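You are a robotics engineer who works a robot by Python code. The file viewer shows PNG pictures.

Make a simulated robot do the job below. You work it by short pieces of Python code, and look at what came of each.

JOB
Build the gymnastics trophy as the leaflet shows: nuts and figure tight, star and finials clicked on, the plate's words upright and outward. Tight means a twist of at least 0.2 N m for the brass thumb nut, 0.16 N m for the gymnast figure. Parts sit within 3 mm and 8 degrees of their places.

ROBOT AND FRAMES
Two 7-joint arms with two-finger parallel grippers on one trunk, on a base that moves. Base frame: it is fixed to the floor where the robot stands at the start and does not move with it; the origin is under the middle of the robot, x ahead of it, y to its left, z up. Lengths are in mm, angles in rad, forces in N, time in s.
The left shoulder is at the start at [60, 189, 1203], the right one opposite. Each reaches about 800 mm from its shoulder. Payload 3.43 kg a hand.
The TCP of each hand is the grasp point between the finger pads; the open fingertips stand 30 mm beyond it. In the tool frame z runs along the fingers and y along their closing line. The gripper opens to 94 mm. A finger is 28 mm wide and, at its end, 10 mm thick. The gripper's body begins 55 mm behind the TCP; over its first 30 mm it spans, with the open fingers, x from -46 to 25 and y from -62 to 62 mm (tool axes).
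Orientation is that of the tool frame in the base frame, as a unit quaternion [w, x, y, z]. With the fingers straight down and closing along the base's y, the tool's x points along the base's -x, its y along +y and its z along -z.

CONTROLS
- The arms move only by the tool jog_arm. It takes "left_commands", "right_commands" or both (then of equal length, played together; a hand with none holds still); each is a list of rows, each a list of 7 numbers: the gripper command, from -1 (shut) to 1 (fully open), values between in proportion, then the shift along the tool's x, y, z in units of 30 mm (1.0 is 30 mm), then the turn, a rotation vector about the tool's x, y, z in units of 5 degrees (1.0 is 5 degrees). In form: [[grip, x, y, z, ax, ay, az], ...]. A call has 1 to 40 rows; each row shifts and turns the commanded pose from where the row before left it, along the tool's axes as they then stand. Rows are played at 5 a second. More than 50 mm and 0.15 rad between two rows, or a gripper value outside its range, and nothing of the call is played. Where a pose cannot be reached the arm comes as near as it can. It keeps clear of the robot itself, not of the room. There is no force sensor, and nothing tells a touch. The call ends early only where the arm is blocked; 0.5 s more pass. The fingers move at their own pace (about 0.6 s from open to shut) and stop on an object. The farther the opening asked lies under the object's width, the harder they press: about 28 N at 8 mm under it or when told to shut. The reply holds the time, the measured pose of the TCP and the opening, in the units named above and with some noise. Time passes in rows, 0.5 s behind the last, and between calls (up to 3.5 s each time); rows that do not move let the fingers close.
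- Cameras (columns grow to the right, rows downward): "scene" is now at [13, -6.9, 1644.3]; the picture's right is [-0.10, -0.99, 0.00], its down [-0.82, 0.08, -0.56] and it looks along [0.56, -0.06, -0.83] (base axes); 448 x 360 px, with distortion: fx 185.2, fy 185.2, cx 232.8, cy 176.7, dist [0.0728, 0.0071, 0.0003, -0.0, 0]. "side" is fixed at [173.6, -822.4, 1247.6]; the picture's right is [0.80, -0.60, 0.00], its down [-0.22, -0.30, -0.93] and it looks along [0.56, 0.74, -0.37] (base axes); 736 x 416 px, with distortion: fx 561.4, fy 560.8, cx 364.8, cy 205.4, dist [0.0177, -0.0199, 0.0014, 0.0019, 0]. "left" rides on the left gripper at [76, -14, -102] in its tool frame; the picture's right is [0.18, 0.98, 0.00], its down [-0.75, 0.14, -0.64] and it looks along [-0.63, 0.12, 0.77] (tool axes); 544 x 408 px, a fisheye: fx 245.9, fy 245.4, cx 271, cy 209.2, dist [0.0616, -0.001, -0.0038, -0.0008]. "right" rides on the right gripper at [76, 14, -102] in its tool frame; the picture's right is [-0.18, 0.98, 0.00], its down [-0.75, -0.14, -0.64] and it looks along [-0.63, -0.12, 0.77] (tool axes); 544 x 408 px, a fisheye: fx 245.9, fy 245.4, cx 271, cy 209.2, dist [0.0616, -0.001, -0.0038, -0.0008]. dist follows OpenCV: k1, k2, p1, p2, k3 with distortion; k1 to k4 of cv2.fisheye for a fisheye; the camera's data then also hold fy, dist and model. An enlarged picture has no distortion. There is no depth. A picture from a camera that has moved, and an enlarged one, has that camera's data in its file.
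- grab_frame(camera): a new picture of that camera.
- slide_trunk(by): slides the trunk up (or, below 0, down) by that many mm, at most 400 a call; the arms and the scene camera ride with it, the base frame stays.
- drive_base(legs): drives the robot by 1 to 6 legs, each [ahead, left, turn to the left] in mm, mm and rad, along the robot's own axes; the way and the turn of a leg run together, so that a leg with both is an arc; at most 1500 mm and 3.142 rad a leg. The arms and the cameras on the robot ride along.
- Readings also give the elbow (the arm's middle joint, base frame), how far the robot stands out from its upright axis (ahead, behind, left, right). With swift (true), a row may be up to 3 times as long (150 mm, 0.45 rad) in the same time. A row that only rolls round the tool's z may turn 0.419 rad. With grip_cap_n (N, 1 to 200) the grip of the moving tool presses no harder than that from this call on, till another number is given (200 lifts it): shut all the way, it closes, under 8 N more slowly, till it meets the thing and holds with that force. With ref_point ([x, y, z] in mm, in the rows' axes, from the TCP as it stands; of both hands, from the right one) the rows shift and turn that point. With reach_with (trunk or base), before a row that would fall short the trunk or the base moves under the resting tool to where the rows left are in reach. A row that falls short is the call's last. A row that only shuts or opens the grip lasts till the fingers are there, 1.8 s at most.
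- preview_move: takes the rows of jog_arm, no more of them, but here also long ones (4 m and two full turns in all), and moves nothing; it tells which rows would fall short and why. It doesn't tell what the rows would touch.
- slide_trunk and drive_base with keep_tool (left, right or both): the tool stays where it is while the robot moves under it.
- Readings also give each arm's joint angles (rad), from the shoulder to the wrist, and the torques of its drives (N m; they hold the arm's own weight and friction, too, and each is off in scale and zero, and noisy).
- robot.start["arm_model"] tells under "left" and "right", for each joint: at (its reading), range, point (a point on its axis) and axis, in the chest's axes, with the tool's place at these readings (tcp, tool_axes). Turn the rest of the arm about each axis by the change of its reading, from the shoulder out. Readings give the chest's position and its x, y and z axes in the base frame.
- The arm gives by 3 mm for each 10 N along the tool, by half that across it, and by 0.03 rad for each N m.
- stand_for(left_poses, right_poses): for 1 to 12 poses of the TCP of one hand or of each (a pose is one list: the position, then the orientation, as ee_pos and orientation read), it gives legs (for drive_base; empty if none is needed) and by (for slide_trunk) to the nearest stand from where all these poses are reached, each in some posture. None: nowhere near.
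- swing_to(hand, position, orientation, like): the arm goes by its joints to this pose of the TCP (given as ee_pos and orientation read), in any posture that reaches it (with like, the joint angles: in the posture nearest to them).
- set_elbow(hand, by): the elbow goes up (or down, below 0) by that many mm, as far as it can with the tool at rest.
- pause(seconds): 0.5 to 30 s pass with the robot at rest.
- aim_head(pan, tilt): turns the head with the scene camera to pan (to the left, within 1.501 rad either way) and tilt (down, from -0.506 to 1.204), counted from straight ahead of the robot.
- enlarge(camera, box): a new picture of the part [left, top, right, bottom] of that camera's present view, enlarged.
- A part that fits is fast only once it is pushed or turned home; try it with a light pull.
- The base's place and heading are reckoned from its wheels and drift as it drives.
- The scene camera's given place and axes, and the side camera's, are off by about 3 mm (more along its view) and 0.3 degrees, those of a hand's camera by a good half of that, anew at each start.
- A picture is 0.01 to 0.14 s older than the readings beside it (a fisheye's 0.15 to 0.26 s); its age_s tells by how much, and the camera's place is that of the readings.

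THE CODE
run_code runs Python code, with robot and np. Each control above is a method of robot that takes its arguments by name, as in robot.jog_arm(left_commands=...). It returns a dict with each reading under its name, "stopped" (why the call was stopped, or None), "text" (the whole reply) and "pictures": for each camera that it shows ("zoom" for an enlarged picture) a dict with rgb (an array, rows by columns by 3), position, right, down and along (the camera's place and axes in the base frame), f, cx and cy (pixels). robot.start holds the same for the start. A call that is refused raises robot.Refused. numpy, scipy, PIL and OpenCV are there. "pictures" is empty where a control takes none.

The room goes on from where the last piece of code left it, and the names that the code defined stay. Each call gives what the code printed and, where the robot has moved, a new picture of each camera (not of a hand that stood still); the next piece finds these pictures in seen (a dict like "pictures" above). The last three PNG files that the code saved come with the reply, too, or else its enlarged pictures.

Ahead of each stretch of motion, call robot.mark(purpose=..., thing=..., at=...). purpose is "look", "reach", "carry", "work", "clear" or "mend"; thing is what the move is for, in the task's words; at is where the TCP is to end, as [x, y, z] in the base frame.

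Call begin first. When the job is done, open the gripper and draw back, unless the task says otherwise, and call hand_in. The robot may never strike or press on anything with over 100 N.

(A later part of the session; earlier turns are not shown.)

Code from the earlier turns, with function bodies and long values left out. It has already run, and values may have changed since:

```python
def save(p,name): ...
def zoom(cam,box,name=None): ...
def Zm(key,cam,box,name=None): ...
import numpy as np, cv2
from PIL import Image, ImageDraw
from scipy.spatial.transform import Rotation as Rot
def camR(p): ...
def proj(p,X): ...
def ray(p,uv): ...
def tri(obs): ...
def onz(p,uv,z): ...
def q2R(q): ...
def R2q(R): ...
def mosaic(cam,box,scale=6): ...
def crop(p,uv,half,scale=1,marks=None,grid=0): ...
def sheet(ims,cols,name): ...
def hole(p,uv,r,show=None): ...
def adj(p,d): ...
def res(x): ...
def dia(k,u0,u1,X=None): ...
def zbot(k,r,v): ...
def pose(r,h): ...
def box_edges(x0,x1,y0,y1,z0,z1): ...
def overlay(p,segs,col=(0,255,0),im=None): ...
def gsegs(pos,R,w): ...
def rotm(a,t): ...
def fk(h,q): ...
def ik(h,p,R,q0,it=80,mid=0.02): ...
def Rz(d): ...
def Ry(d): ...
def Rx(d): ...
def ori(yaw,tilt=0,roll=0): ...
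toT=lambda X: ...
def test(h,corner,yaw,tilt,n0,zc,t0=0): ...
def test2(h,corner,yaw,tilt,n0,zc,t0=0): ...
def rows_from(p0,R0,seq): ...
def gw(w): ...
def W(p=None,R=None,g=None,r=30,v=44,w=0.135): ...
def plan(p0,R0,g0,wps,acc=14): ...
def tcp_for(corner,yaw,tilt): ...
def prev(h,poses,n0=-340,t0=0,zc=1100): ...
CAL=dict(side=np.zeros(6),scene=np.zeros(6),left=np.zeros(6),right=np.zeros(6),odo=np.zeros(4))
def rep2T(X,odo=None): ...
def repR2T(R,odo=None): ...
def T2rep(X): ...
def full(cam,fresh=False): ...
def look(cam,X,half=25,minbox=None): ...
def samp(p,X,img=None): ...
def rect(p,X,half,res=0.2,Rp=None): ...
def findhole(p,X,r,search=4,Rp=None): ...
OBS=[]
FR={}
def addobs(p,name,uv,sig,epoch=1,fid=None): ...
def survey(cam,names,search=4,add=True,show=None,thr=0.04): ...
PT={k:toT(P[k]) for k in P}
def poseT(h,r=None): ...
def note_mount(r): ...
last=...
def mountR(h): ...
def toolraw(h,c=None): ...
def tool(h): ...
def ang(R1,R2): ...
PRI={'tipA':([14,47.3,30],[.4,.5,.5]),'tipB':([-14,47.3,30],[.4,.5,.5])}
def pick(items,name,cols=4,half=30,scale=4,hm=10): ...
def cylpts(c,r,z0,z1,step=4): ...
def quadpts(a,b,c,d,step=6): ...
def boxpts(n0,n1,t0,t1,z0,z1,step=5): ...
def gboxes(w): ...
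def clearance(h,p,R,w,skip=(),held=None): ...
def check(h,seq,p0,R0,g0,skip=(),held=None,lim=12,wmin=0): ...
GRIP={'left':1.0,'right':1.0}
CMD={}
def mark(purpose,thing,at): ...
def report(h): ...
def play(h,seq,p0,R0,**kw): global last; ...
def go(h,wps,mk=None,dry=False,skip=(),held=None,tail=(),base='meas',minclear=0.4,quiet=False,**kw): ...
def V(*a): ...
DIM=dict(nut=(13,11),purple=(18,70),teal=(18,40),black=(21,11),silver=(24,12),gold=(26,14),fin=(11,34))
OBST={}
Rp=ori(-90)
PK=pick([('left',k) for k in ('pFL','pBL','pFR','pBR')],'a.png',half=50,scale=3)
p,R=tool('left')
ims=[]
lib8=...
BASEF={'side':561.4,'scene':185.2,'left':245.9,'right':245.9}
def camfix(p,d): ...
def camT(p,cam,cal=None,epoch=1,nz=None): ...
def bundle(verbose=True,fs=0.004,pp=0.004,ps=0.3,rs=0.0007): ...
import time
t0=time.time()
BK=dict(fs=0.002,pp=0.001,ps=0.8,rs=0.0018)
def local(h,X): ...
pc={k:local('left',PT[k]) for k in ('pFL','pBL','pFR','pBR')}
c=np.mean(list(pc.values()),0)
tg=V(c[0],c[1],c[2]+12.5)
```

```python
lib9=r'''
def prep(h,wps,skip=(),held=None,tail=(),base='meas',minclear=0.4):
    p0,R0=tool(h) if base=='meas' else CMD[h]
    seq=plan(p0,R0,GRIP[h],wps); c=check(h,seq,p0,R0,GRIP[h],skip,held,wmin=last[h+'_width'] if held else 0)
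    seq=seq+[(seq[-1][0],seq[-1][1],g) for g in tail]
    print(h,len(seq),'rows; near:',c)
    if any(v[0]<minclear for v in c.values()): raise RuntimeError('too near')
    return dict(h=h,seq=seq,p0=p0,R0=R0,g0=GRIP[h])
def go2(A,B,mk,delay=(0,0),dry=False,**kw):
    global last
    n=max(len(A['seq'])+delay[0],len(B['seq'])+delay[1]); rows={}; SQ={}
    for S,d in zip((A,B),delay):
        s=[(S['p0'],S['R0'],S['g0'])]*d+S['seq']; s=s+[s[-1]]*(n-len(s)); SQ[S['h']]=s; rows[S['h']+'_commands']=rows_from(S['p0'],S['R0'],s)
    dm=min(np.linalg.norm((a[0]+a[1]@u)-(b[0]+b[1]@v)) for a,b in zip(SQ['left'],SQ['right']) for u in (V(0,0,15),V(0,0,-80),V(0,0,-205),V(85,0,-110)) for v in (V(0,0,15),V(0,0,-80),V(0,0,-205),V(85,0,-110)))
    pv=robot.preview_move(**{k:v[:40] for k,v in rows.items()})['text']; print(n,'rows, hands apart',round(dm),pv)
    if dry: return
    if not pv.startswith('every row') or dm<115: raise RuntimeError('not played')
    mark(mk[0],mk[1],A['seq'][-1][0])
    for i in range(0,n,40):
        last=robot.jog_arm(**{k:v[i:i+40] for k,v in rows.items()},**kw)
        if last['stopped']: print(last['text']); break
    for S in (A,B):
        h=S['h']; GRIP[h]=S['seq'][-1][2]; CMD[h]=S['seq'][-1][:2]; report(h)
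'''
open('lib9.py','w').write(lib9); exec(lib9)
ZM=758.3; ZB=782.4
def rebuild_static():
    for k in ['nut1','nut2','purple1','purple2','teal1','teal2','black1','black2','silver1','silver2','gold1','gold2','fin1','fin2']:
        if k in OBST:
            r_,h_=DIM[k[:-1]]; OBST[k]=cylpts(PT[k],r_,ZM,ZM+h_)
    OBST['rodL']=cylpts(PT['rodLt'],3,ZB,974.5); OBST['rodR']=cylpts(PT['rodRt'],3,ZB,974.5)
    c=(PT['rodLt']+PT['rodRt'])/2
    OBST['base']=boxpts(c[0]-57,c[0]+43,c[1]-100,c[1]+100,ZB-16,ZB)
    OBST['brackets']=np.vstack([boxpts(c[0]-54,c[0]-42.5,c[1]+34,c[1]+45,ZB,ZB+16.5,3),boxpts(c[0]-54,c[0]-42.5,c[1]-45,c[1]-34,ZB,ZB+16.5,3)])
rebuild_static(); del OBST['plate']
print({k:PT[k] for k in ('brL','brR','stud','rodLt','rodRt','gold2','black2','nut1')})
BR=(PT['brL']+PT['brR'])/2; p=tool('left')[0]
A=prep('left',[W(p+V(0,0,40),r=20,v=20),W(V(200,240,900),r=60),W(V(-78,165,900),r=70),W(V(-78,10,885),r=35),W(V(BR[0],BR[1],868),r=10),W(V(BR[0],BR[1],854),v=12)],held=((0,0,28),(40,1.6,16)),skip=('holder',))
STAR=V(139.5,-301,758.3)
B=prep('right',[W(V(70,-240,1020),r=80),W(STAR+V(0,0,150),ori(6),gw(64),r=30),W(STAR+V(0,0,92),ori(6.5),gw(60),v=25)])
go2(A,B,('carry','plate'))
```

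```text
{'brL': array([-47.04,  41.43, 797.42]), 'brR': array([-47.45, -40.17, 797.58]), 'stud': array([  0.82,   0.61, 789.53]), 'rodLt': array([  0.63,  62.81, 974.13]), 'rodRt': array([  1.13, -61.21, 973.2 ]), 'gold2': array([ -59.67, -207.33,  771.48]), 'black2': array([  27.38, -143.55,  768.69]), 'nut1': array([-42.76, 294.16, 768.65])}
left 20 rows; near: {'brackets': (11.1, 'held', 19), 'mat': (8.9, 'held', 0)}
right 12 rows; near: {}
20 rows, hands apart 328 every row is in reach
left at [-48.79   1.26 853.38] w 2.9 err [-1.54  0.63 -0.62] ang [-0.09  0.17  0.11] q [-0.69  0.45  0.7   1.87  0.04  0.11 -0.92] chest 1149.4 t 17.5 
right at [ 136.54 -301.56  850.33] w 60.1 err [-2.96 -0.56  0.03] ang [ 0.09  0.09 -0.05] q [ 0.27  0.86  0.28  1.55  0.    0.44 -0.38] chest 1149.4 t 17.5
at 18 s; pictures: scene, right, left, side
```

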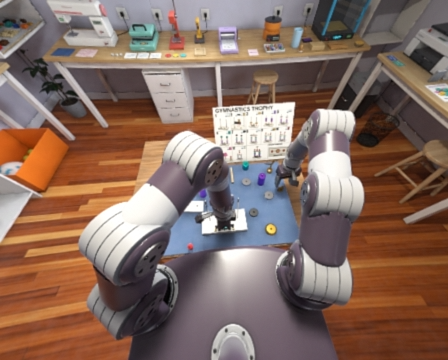

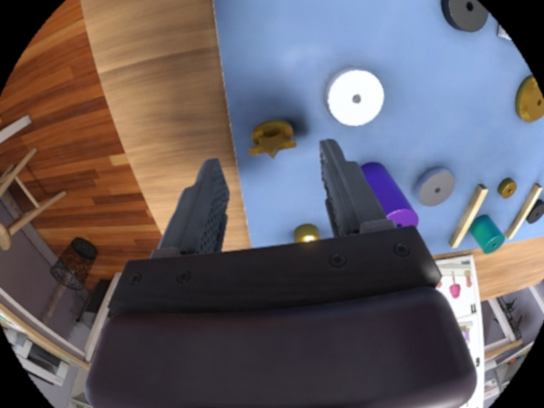

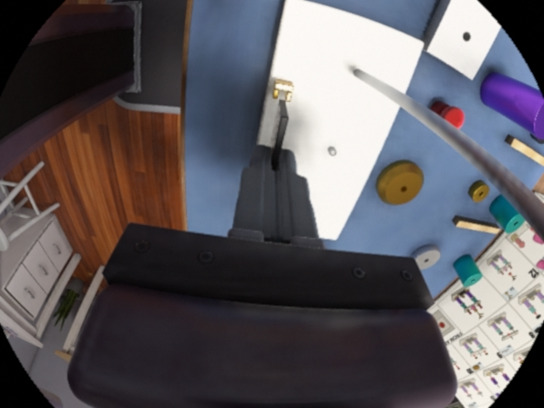

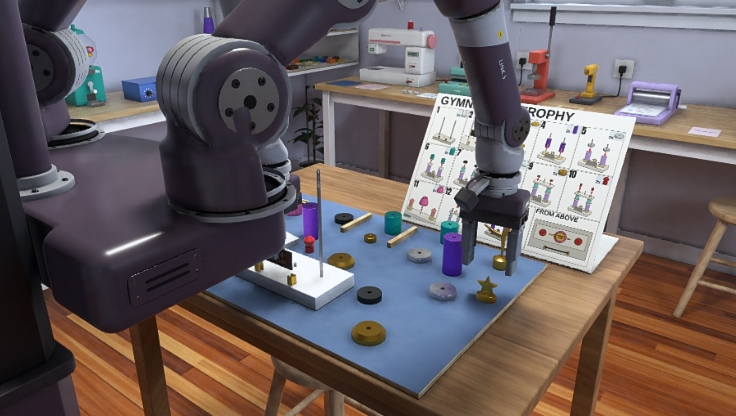

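```python
print(survey('left',['gold1','nut2','slabR','silver1','purple1'],search=6))
print(survey('right',['silver2','silver1','black2','gold1','nut2','purple2','teal1'],search=6))
print(survey('scene',['gold2','black2','silver2','silver1','purple2','teal1','teal2','nut1'],search=3))
bundle(False,**BK)
p,R=tool('left')
def plate_segs(p,R,dx=0): return [(p+R@a,p+R@b) for a,b in box_edges(-40+dx,40+dx,-1.6,1.6,12,44)]
def br_segs():
    s=[]
    for k,sg in (('brL',-1),('brR',1)):
        c=PT[k]; s+=[(c+V(-2.7,0,0),c+V(2.7,0,0)),(c+V(-2.7,0,0),c+V(-2.7,sg*6.5,0)),(c+V(2.7,0,0),c+V(2.7,sg*6.5,0))]
    return s
def view(cam,X,hm,segs=(),half=None,scale=2,grid=20,gain=1):
    z=look(cam,X,hm); z2=dict(z); z2['rgb']=np.clip(z['rgb']*float(gain),0,255).astype(np.uint8); uv=proj(z,X)[0]
    half=half or int(hm*z['f']/np.linalg.norm(X-z['position']))
    im=crop(z2,uv,half,scale,grid=grid); d=ImageDraw.Draw(im); hx,hy=(half,half) if np.isscalar(half) else half; x0=int(round(uv[0]-hx)); y0=int(round(uv[1]-hy))
    for j,sg in enumerate(segs):
        for a,b in sg:
            q=(proj(z,np.linspace(a,b,3))-[x0,y0]+0.5)*scale-0.5; d.line([tuple(t) for t in q],fill=[(0,255,0),(255,0,0),(0,255,255)][j%3])
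    return im,z
a,za=view('left',PT['brL']+V(0,-3,12),20,[plate_segs(p,R),br_segs()],half=200,scale=2,gain=1.2)
b,zb_=view('side',PT['brR']+V(0,3,8),25,[plate_segs(p,R),br_segs()],half=80,scale=5,gain=1.3)
sheet([a,b],2,'a.png')
```

```text
{'gold1': ([-2.5, 2.6], 0.32, 0.1, True), 'nut2': ([-3.5, 2.5], 1.0, 0.82, True), 'slabR': ([-2.3, 1.3], 0.87, 0.7, True), 'silver1': ([-3.8, 3.8], 0.56, 0.47, True)}
{'silver2': ([-2.7, -0.2], 0.96, 0.41, True), 'silver1': ([-3.2, -0.6], 0.23, -0.02, False), 'black2': ([-2.8, -0.7], 0.77, 0.68, True), 'gold1': ([-3.3, -1.3], 0.46, 0.41, True), 'nut2': ([-3.7, -1.4], 0.89, 0.78, True), 'purple2': ([-2.9, -0.6], 0.31, -0.01, False), 'teal1': ([-4.5, -2.0], 0.27, 0.12, True)}
{'gold2': ([-0.6, 0.1], 0.73, 0.63, True), 'black2': ([-0.9, 0.2], 0.77, 0.46, True), 'silver2': ([-0.5, -0.1], 0.2, 0.15, True), 'silver1': ([-0.5, -0.1], 0.21, 0.18, True), 'purple2': ([-0.8, -0.1], 0.53, 0.42, True), 'teal1': ([-0.6, -2.0], 0.01, -0.0, False), 'teal2': ([-0.8, 0.0], 0.43, 0.35, True), 'nut1': ([1.4, 2.3], 0.01, -0.01, False)}
chi2 40.1 prior 26.1 n 170 bad []
at 18 s; pictures: a.png
```

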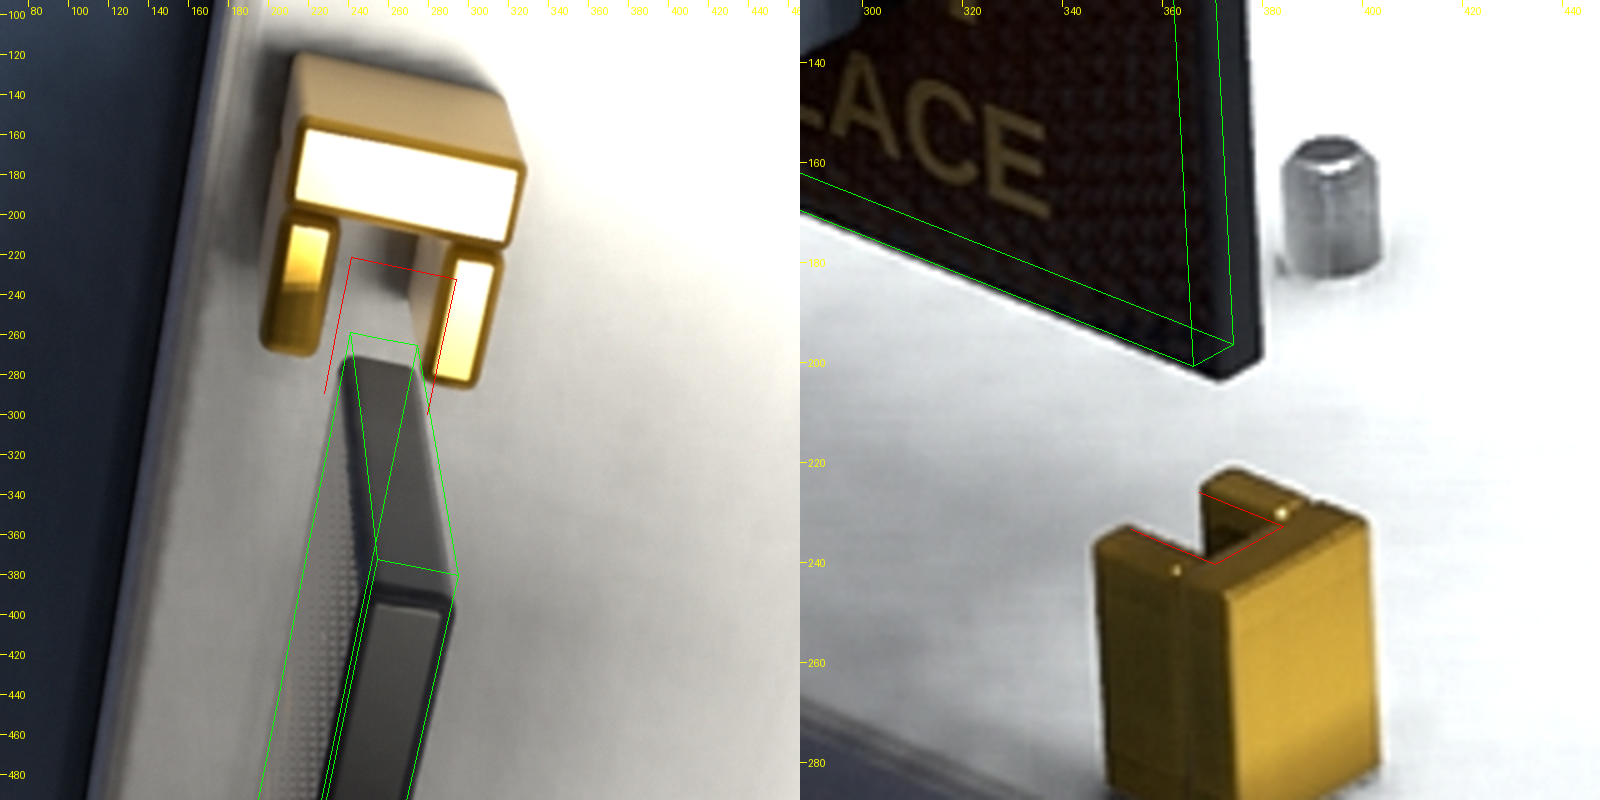

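```python
addobs(za,'brL',(260.5,206),2); 
bundle(True,fs=0.002,pp=0.001,ps=1.5,rs=0.003)
def toolfix(h):
    p,R=tool(h); f=FR.get((h,last['clock']))
    if f is None: return p,R
    c=camT(full(h),h)['position']; dR=Rot.from_rotvec(f[3:]).as_matrix(); return c+f[:3]+dR@(p-c),dR@R
for h in ('left','right'):
    print(h,'cam',tool(h)[0],'tcp',poseT(h)[0],'cmd',CMD[h][0],'vision',toolfix(h)[0],ang(toolfix(h)[1],tool(h)[1]),ang(poseT(h)[1],tool(h)[1]))
    ch=np.array(last['chest axes']).T; pf,Rf,_,_=fk(h,last[h+'_joint angles']); print('  fk',rep2T(last['chest position']+ch@pf))
print(last['chest position'],last['chest axes'],last['robot x, y, heading'],full('scene')['position'],full('scene')['along']*100)
print({k:(v[:3].round(1).tolist(),np.degrees(v[3:]).round(2).tolist()) for k,v in FR.items()})
```

```text
chi2 35.4 prior 16.2 n 171 bad []
side [-1.32  0.29 -2.21] [-0.14  0.11  0.07] f,pp permille [-0.66 -0.08  0.02]
scene [-2.3  -0.61 -1.64] [-0.08 -0.14  0.2 ] f,pp permille [-0.26 -0.01 -0.04]
left [0.17 0.38 0.09] [ 0.02 -0.07 -0.09] f,pp permille [-0.55  0.11 -0.17]
right [-0.63 -0.24  0.56] [-0.14 -0.11  0.08] f,pp permille [-0.72 -0.5   0.04]
odo [ 1.64 -0.64 -0.06] -0.013
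left cam [-48.05   0.84 853.46] tcp [-47.73  -1.76 853.94] cmd [-47.24   0.63 854.  ] vision [-47.34  -0.46 854.53] [-0.08 -0.05  0.01] [-0.15  0.04  0.04]
  fk [-49.05  -1.66 854.97]
right cam [ 137.35 -301.94  850.42] tcp [ 138.15 -301.22  850.64] cmd [ 139.5 -301.   850.3] vision [ 138.99 -301.9   850.68] [ 0.08 -0.09 -0.13] [ 0.02 -0.1  -0.1 ]
  fk [ 136.33 -301.25  851.83]
[275.2, -137.3, 1149.4] [[0.9605, 0.2783, -0.0017], [-0.2783, 0.9605, 0.0009], [0.0019, -0.0004, 1.0]] [269.6, -140.5, 0.282] [ 289.7 -141.4 1591.2] [ 55.37  10.22 -82.64]
{('left', -1): ([0.0, -0.5, 0.7], [-0.05, -0.01, 0.09]), ('right', -1): ([0.5, 0.4, 0.0], [0.07, -0.01, -0.03]), ('scene', -1): ([0.1, 0.0, 0.7], [-0.02, 0.03, 0.0]), ('left', 3.9): ([-1.0, -0.2, 0.2], [-0.05, 0.04, 0.07]), ('right', 3.9): ([-0.9, 0.7, -0.1], [0.0, 0.04, -0.05]), ('scene', 3.9): ([0.1, 0.2, -0.4], [-0.02, -0.02, 0.01]), ('left', 6.0): ([-0.9, 0.1, 0.5], [-0.0, 0.05, -0.0]), ('right', 6.0): ([0.2, 0.3, -1.5], [0.14, 0.1, 0.05]), ('scene', 6.0): ([-0.3, 0.4, 0.0], [-0.04, -0.01, 0.01]), ('left', 10.3): ([0.5, -0.4, -1.3], [0.03, -0.05, -0.02]), ('left', 17.5): ([0.6, -1.2, 0.9], [-0.08, -0.05, 0.01]), ('right', 17.5): ([1.5, 0.1, 0.2], [0.08, -0.09, -0.13]), ('scene', 17.5): ([0.2, -0.0, -0.0], [0.0, -0.02, 0.0])}
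at 18 s; pictures: none, as the robot has not moved
```

```python
lib10=r'''
def rel(items,prior=None):
    """items: (picture, uv of held feature, uv of target feature, nominal 3D target point, held feature minus held reference). Gives the held reference in the targets' nominal frame."""
    A=np.zeros((3,3)); b=np.zeros(3); rs=[]
    for z,uh,ut,Xt,off in items:
        o,d=ray(z,ut); o2=Xt-d*((Xt-o)@d); _,dh=ray(z,uh); o2=o2-off
        sg=max(0.1,0.6*np.linalg.norm(Xt-o)/z['f']); M=(np.eye(3)-np.outer(dh,dh))/sg**2; A+=M; b+=M@o2; rs.append((o2,dh))
    if prior is not None:
        Wp=np.diag(1/np.array(prior[1],float)**2); A+=Wp; b+=Wp@prior[0]
    X=np.linalg.solve(A,b)
    return X,[round(float(np.linalg.norm(np.cross(X-o,d))),2) for o,d in rs],np.sqrt(np.diag(np.linalg.inv(A)))
'''
open('lib10.py','w').write(lib10); exec(lib10)
BR=(PT['brL']+PT['brR'])/2; print(PT['brL'],PT['brR'])
p,R=tool('left'); ex=R[:,0]
X,res_,sd=rel([(za,(254,273.5),(260.5,206),PT['brL'],ex*39.9),(zb_,(375.7,201),(377.3,236),PT['brR'],-ex*39.9)])
print(X-BR,res_,sd,'yaw of brackets',np.degrees(np.arctan2(-(PT['brL']-PT['brR'])[0],81.6)),'hand',ang(R,ori(-90)))
```

```text
[-47.09  41.33 797.08] [-47.38 -40.35 797.55]
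[-0.4  -2.17 11.89] [0.21, 0.62] [0.1  0.1  0.18] yaw of brackets -0.20468286336318653 hand [-0.06  0.24  0.01]
at 18 s; pictures: none, as the robot has not moved
```

```python
def nudge(h,d,mk,R=None,v=6,tail=(),**kw):
    p,R0=tool(h); go(h,[W(p+np.array(d,float),R,v=v)],mk=mk,tail=tail,minclear=-99,quiet=True,**kw); print(h,'moved',tool(h)[0]-p,'asked',np.array(d,float),'w',last[h+'_width'],last['stopped'] or '')
nudge('left',(0.4,1.65,-9),('carry','plate'))
p,R=tool('left')
a,za=view('left',PT['brL']+V(0,-3,6),20,[],half=110,scale=3,gain=1.2)
b,zb_=view('side',PT['brR']+V(0,3,3),25,[],half=55,scale=6,gain=1.3)
sheet([a,b],2,'a.png')
```

```text
left moved [ 1.85  0.36 -8.58] asked [ 0.4   1.65 -9.  ] w 2.9
at 18 s; pictures: scene, left, side, a.png
```

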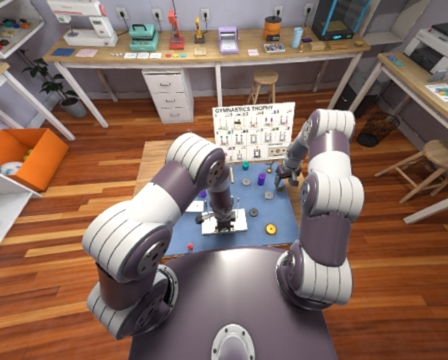

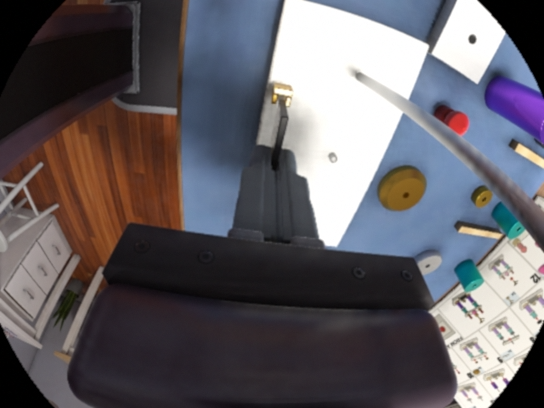

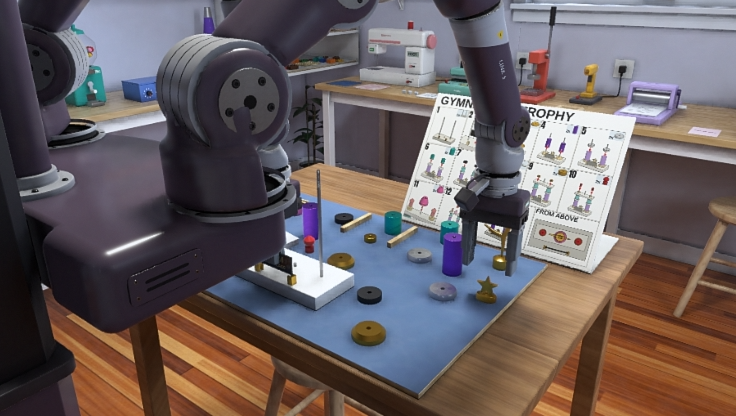

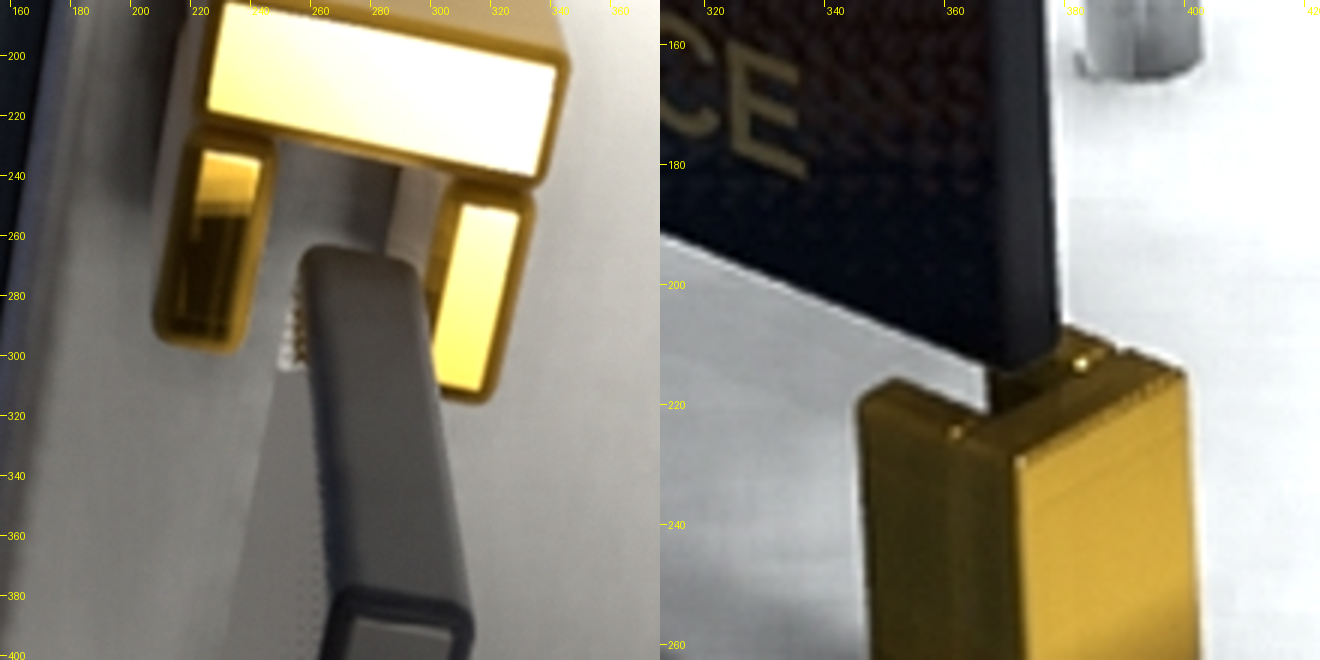

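```python
bl=BR+V(0,41,0); br=BR-V(0,41,0)
X,res_,sd=rel([(za,(275.5,265),(276,233),bl,V(0,39.8,0)),(zb_,(375,212.5),(377.3,219),br,V(0,-39.8,0))])
print(X-BR,res_,sd)
print(poseT('left')[0],tool('left')[0],tool('right')[0],poseT('right')[0],full('scene')['position'],last['chest position'])
```

```text
[ 0.23 -0.94  2.05] [0.19, 0.54] [0.1  0.1  0.18]
[-47.01  -0.72 844.54] [-46.2    1.2  844.88] [ 137.79 -301.75  849.99] [ 138.52 -301.02  850.24] [ 289.8 -141.4 1591.2] [275.2, -137.4, 1149.4]
at 18 s; pictures: none, as the robot has not moved
```

```python
z0=poseT('left')[0][2]
nudge('left',(-0.2,0.7,-7),('carry','plate'),v=5)
dz=z0-poseT('left')[0][2]; print(dz)
if dz>5.8:
    nudge('left',(0,0,-11.2),('carry','plate'),v=6); print(z0-poseT('left')[0][2])
b,zb_=view('side',BR+V(0,-15,0),45,[],half=(150,110),scale=3,gain=1.3); b.save('a.png')
```

```text
left moved [-2.24  1.18 -5.67] asked [-0.2  0.7 -7. ] w 2.9 
6.0
left moved [  0.88  -0.63 -12.22] asked [  0.    0.  -11.2] w 2.9 
16.300000000000068
at 20 s; pictures: scene, left, side, a.png
```

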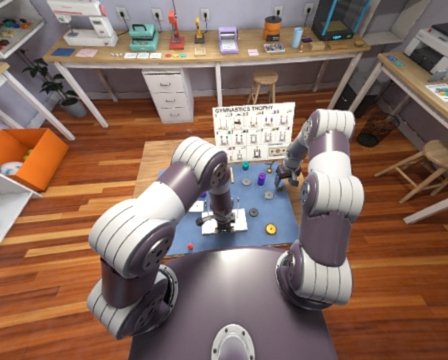

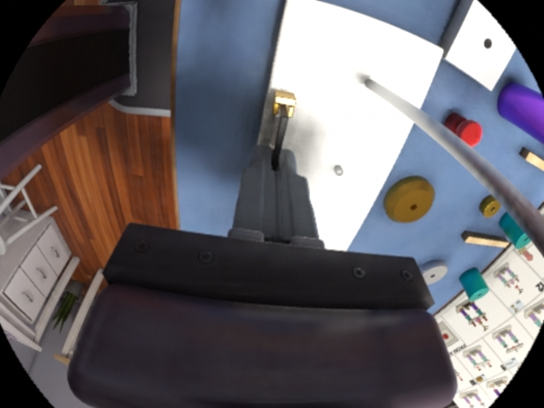

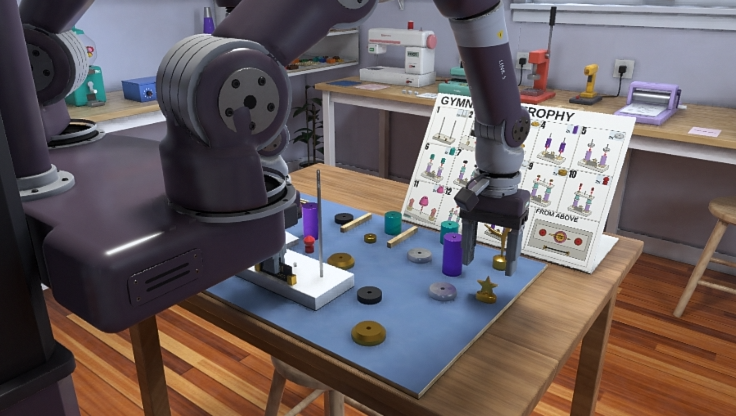

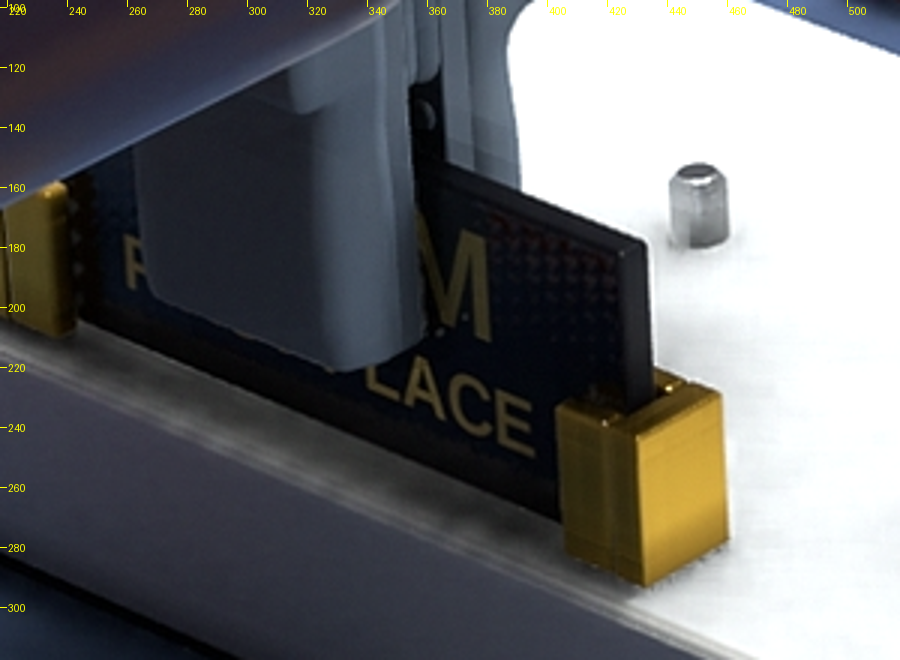

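```python
print(survey('right',['silver2','black2','gold1','nut2'],search=4)); bundle(False,fs=0.002,pp=0.001,ps=1.1,rs=0.002); BK=dict(fs=0.002,pp=0.001,ps=1.1,rs=0.002)
a,za=view('right',STAR+V(0,0,22),28,[],half=200,scale=2,gain=1.2)
b,zb_=view('side',STAR+V(0,0,22),28,[],half=100,scale=4,gain=1.2)
sheet([a,b],2,'a.png')
```

```text
{'silver2': ([-1.0, -0.8], 0.95, 0.41, True), 'black2': ([-0.9, -1.2], 0.77, 0.65, True), 'gold1': ([-1.6, -2.0], 0.45, 0.4, True), 'nut2': ([-2.3, -2.0], 0.9, 0.82, True)}
chi2 39.7 prior 21.9 n 175 bad []
at 20 s; pictures: a.png
```

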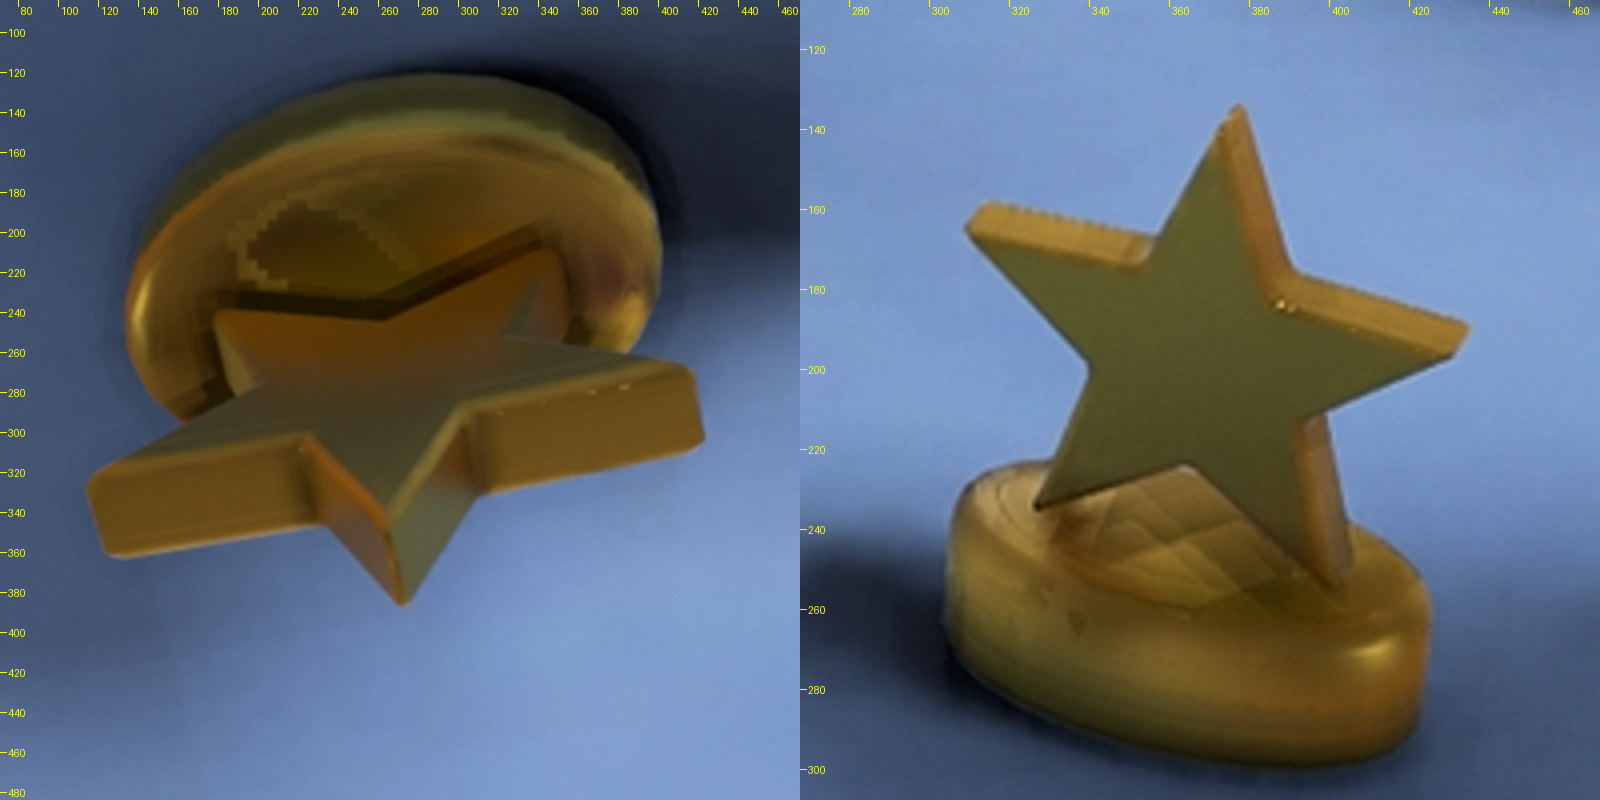

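```python
def fixed(z): return camT({**z['raw'],'rgb':z['rgb']},z['cam'],nz=FR.get((z['cam'],last['clock'])))
za=fixed(za)
sL=tri([(za,(421,286)),(zb_,(311.7,161.5))]); sR=tri([(za,(118,343.5)),(zb_,(432.7,193))]); sT=tri([(za,(267.5,366)),(zb_,(375,137.5))]); print(sL,sR,sT)
d=sL[0]-sR[0]; syaw=np.degrees(np.arctan2(-d[0],d[1])); SC=(sL[0]+sR[0])/2; print(np.linalg.norm(d),syaw,SC)
def ring(c,ra,rb,z,yaw=0,n=36):
    a=np.linspace(0,2*np.pi,n+1); q=V(c[0],c[1],z)+np.c_[ra*np.cos(a),rb*np.sin(a),0*a]@Rz(yaw).T; return [(q[i],q[i+1]) for i in range(n)]
ims=[]
for z,half,s in ((za,170,2),(zb_,85,4)):
    z2=dict(z); im=overlay(z,ring(SC,12,17,758.2,syaw)+ring(SC,12,17,768.2,syaw)); z2['rgb']=np.array(im); ims.append(crop(z2,proj(z,SC-V(0,0,12))[0],half,s))
sheet(ims,2,'a.png'); print(toolfix('right')[0],tool('right')[0],poseT('right')[0],PT['silver2'],PT['black2'])
```

```text
(array([ 137.3 , -283.86,  790.05]), [0.16, 0.16]) (array([ 141.62, -318.39,  790.06]), [0.07, 0.07]) (array([ 139.29, -301.17,  802.53]), [0.0, 0.0])
34.802947094681976 7.135119453018145 [ 139.46 -301.12  790.05]
[ 138.17 -301.48  850.52] [ 137.68 -301.77  850.08] [ 138.41 -301.03  850.32] [ 110.88 -234.9   769.26] [  27.3  -143.75  768.31]
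at 20 s; pictures: a.png
```

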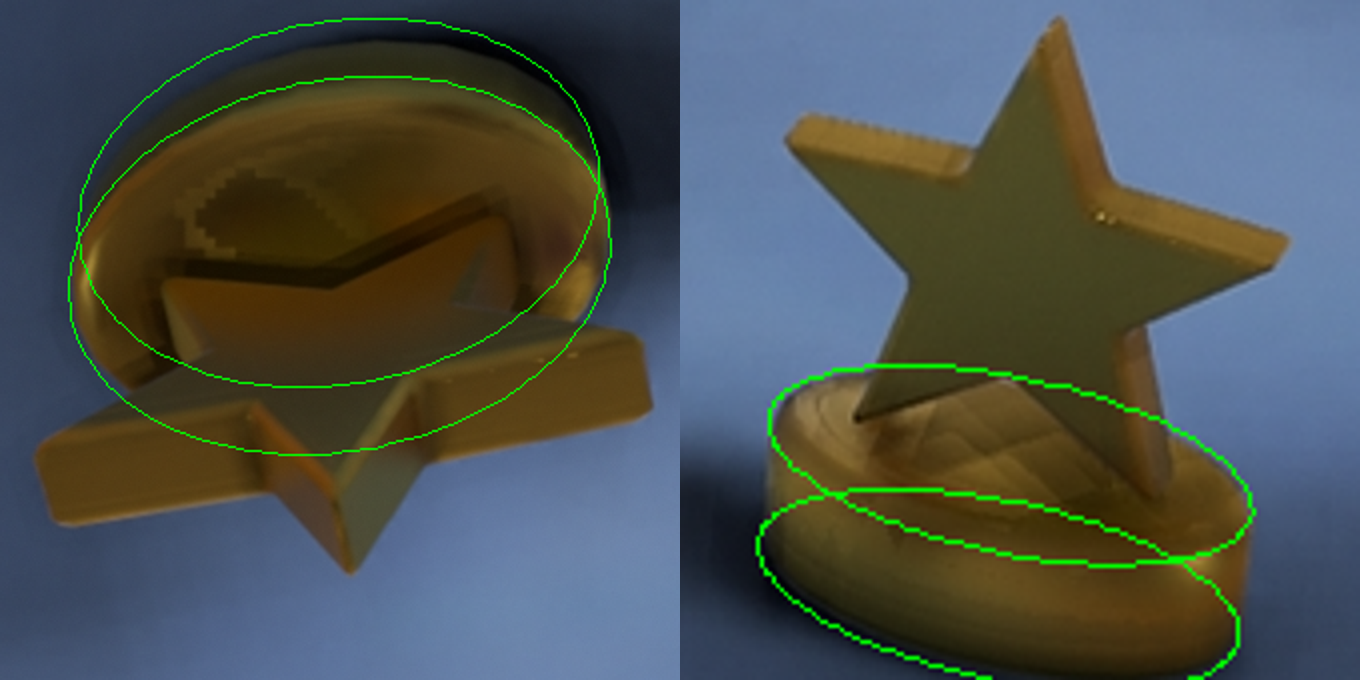

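```python
lib11=r'''
_tool_cam=globals().get('_tool_cam',tool)
def tool(h):
    if (h,last['clock']) in FR and FRN.get((h,last['clock']),9)>=3: return toolfix(h)
    a=_tool_cam(h); b=poseT(h); return (a[0]+b[0])/2,Rot.from_matrix([a[1],b[1]]).mean().as_matrix()
def toolfix(h):
    p,R=_tool_cam(h); f=FR.get((h,last['clock']))
    if f is None: return p,R
    c=camT(full(h),h)['position']; dR=Rot.from_rotvec(f[3:]).as_matrix(); return c+f[:3]+dR@(p-c),dR@R
FRN={}
def corner2tcp(c,yaw,tilt):
    R=ori(yaw,tilt); return np.array(c,float)-R@V(14,0,30),R
def WC(c,yaw,tilt,g=None,**k):
    p,R=corner2tcp(c,yaw,tilt); return W(p,R,g,**k)
'''
open('lib11.py','w').write(lib11); exec(lib11)
OBST['plate']=boxpts(BR[0]-1.6,BR[0]+1.6,BR[1]-40,BR[1]+40,ZB,ZB+32,3); del OBST['star']
p=tool('left')[0]
GRIP['left']=gw(22)
A=prep('left',[W(p+V(0,0,3),v=1.2,r=1),W(p+V(-4,0,45),r=20,v=25),W(V(-80,15,895),r=30),W(V(-78,165,915),r=60),WC((93,165,875),-88,42,gw(62))],skip=('plate',))
B=prep('right',[W(V(SC[0],SC[1],825),ori(syaw),gw(50),r=10),W(V(SC[0],SC[1],790.6),v=16)])
go2(A,B,('clear','plate'))
```

```text
left 17 rows; near: {}
right 5 rows; near: {'silver2': (11.4, 'finger', 3), 'mat': (2.3, 'finger', 4)}
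17 rows, hands apart 330 every row is in reach
left at [ 91.76 174.87 906.79] w 62.2 err [-0.9   0.2   0.13] ang [ 0.06 -0.03 -0.11] q [ 0.33  0.41  1.03  1.23  0.9   0.96 -2.58] chest 1153.3 t 24.8 
right at [ 139.85 -300.9   791.4 ] w 50.2 err [0.39 0.22 0.8 ] ang [-0.06 -0.11  0.06] q [ 0.27  1.06  0.26  1.48  0.    0.35 -0.39] chest 1153.3 t 24.8
at 25 s; pictures: scene, right, left, side
```

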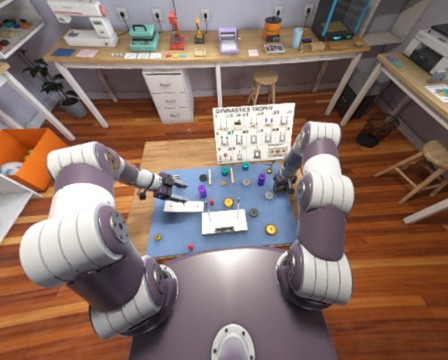

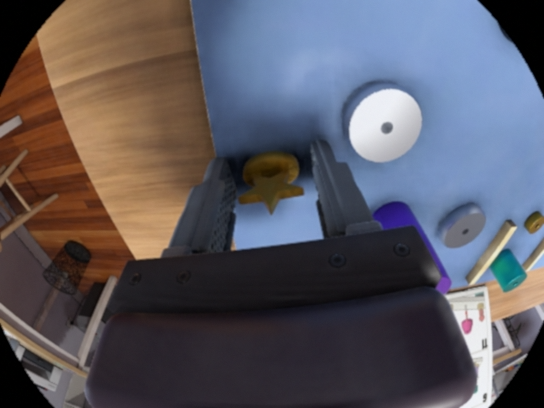

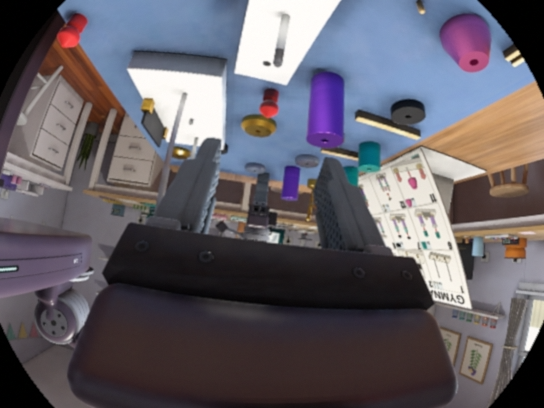

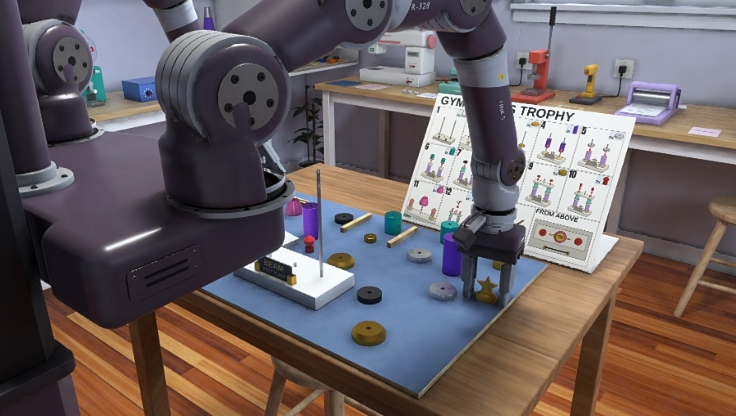

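```python
def grip(h,seqg,mk,**kw):
    global last
    p,R=tool(h); mark(mk[0],mk[1],p)
    last=robot.jog_arm(**{h+'_commands':[[float(g),0,0,0,0,0,0] for g in seqg]},**kw); GRIP[h]=seqg[-1]; print(h,'w',last[h+'_width'],last['stopped'] or '')
grip('right',[gw(38),-1],('reach','star'))
p,R=tool('right')
a,za=view('right',p+V(0,0,-12),28,[],half=220,scale=2,gain=1.4); a.save('a.png')
print(PT['stud'],PT['rodLt'],PT['rodRt'])
```

```text
right w 34.7 
[  0.68   0.35 789.33] [  0.77  62.57 973.84] [  1.14 -61.49 973.03]
at 26 s; pictures: scene, right, side, a.png
```

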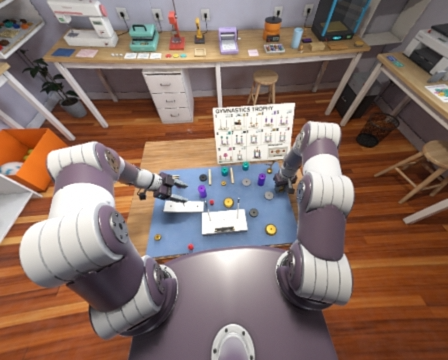

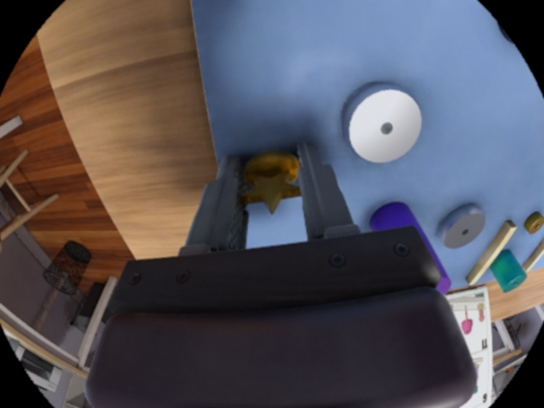

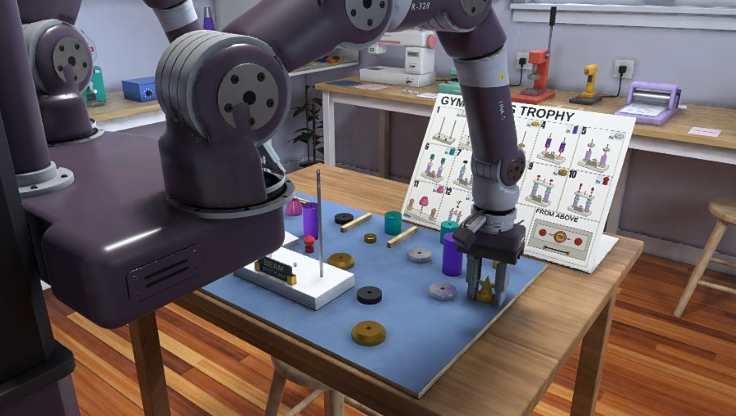

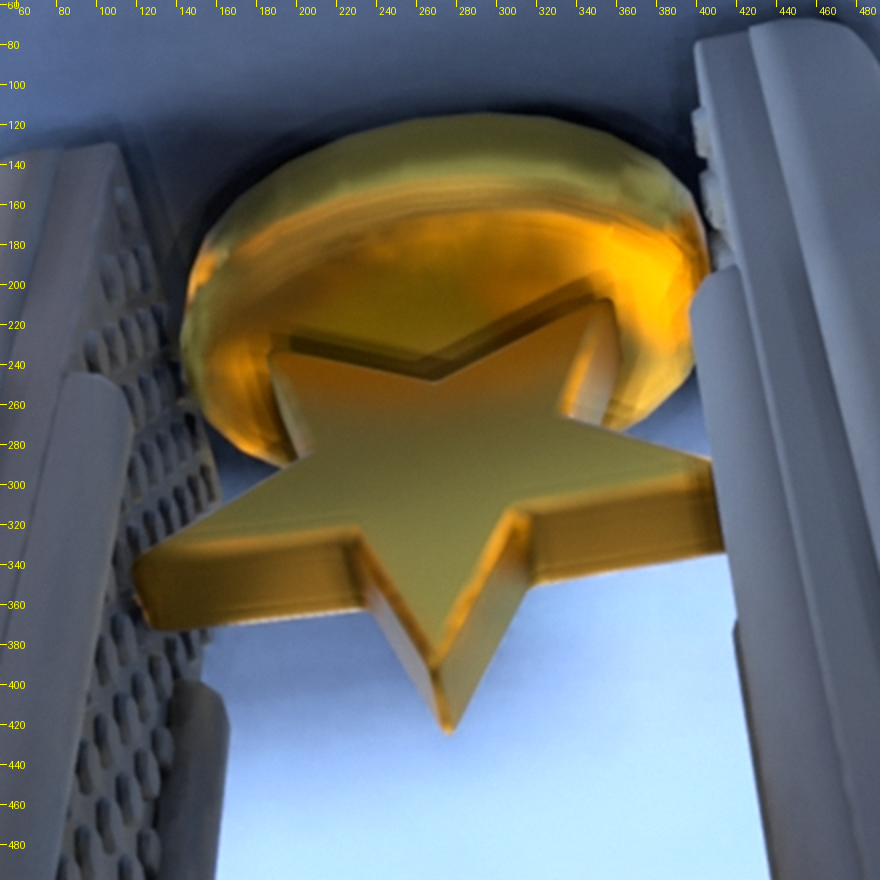

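```python
STUD=PT['stud'].copy(); TC=(PT['rodLt']+PT['rodRt']+PT['rodLf']+PT['rodRf'])/4; print(TC)
p,R=tool('right')
go('right',[W(p+V(0,0,40),r=25,v=25),W(V(120,-280,880),r=40),W(V(135,TC[1],872),ori(0),r=14),W(V(80,TC[1],850),r=20),W(V(STUD[0]+16,TC[1],830),v=18)],mk=('carry','star'),held=((0,0,10),(11,17,23)))
p,R=tool('right')
a,za=view('right',p+V(-6,0,-22),28,[],half=200,scale=2,gain=1.2)
b,zb_=view('side',p+V(-6,0,-22),28,[],half=100,scale=4,gain=1.2)
c,zc_=view('left',p+V(-6,0,-22),28,[],half=100,scale=4,gain=1.2)
sheet([a,b,c],3,'a.png')
```

```text
[  0.91   0.48 877.84]
19 rows; near: {'rodL': (7.3, 'body', 17), 'rodR': (6.7, 'body', 17), 'mat': (9.2, 'held', 0)} 
right at [ 15.61  -0.01 829.33] w 34.7 err [-1.06 -0.49 -0.67] ang [-0.19  0.22  0.07] q [-0.57  0.76  0.43  1.8  -0.01  0.16  0.58] chest 1153.2 t 30.7
at 31 s; pictures: scene, right, side
```

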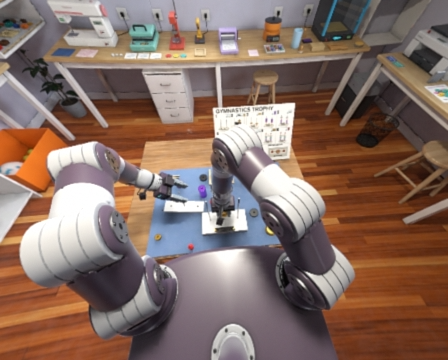

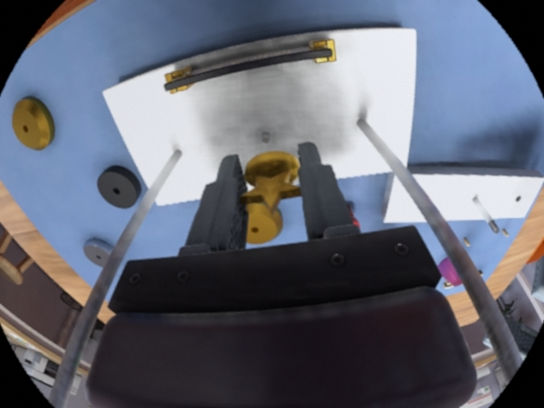

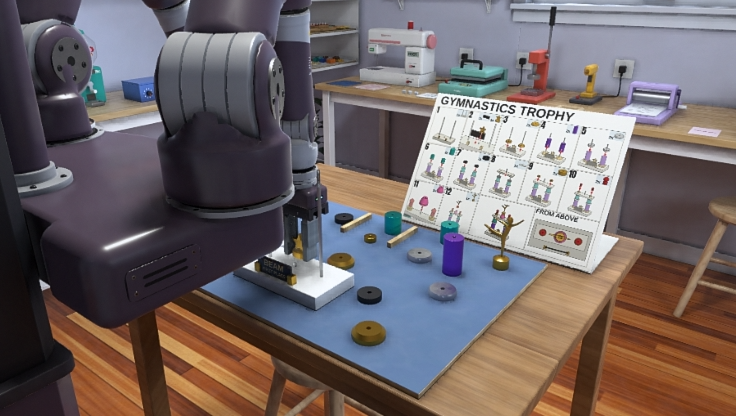

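```python
print(survey('right',['gold2','black2','gold1','slabL'],search=4)); 
a,za=view('right',p+V(-6,0,-22),28,[],half=200,scale=2,gain=1.2)
b,zb_=view('side',p+V(-6,0,-22),28,[],half=100,scale=4,gain=1.2)
sheet([a,b],2,'a.png')
```

```text
{'gold2': ([-0.7, -1.1], 0.46, 0.41, True), 'black2': ([-0.2, -1.3], 0.76, 0.6, True), 'gold1': ([-0.3, -1.0], 0.37, 0.15, True), 'slabL': ([-0.5, -1.3], 0.62, 0.32, True)}
at 31 s; pictures: a.png
```

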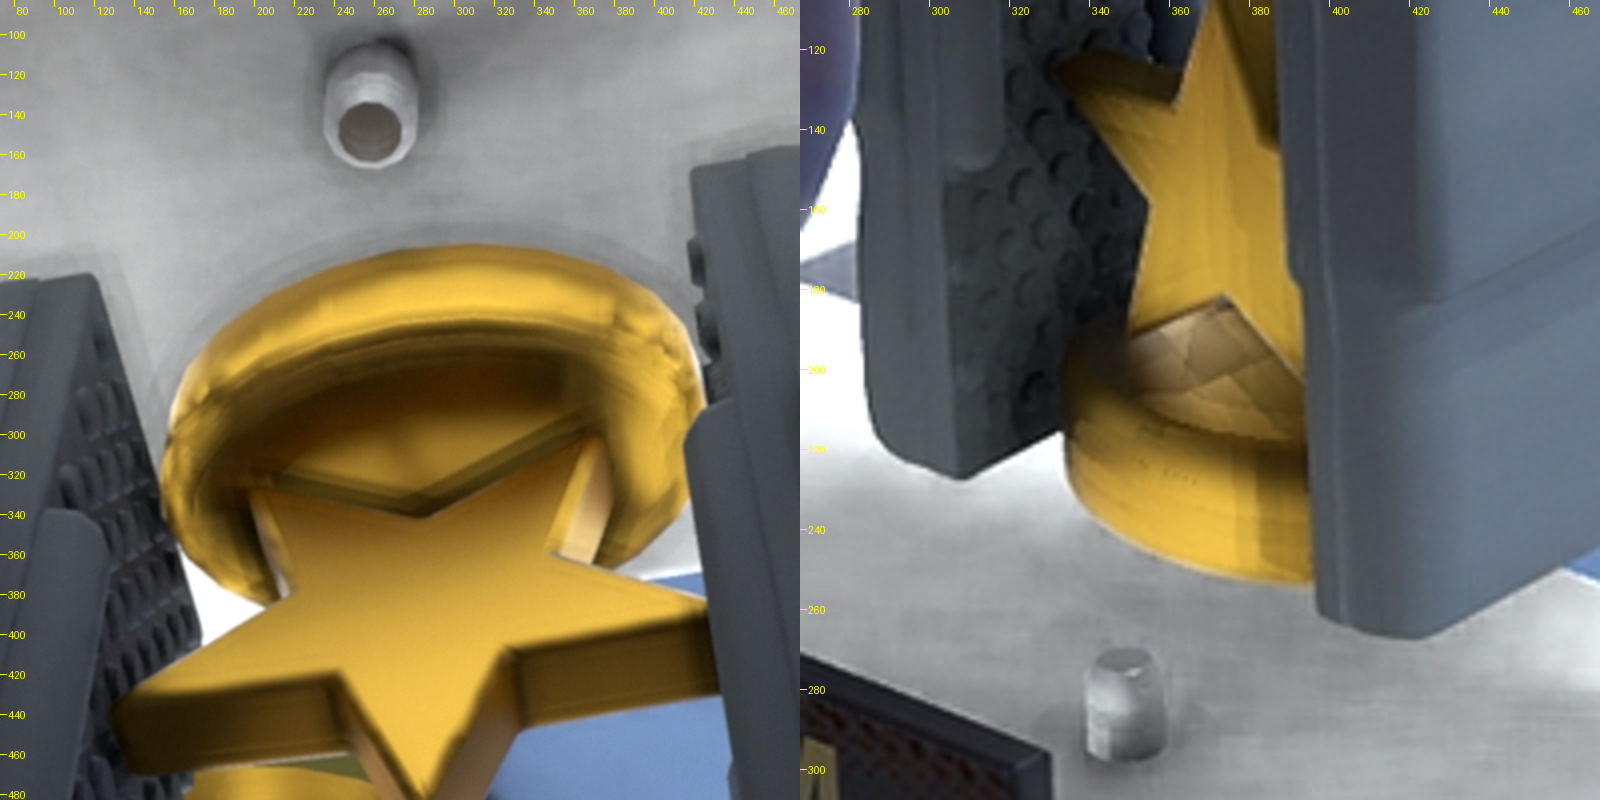

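```python
addobs(za,'stud',(257.5,148.5),1.5); bundle(False,**BK); STUD=PT['stud'].copy()
off=V(-2.5,0,18.8)
X,res_,sd=rel([(za,(283,341.5),(257.5,148.5),STUD,off),(zb_,(373.5,181.5),(349.5,272.5),STUD,off)]); d=X-STUD; print(d,res_,sd,tool('right')[0]-X,STUD)
nudge('right',(-d[0],-d[1],-d[2]+2.5),('carry','star'),v=9)
p,R=tool('right')
a,za=view('right',p+V(-6,0,-22),28,[],half=200,scale=2,gain=1.2)
b,zb_=view('side',p+V(-6,0,-22),28,[],half=100,scale=4,gain=1.2)
sheet([a,b],2,'a.png')
```

```text
chi2 41.3 prior 22.5 n 180 bad []
[15.44  0.93  5.93] [0.03, 0.1] [0.16 0.09 0.21] [-0.29  0.09 34.17] [  0.88   0.44 789.25]
right moved [-14.09  -0.57  -3.97] asked [-15.44  -0.93  -3.43] w 34.7
at 32 s; pictures: scene, right, side, a.png
```

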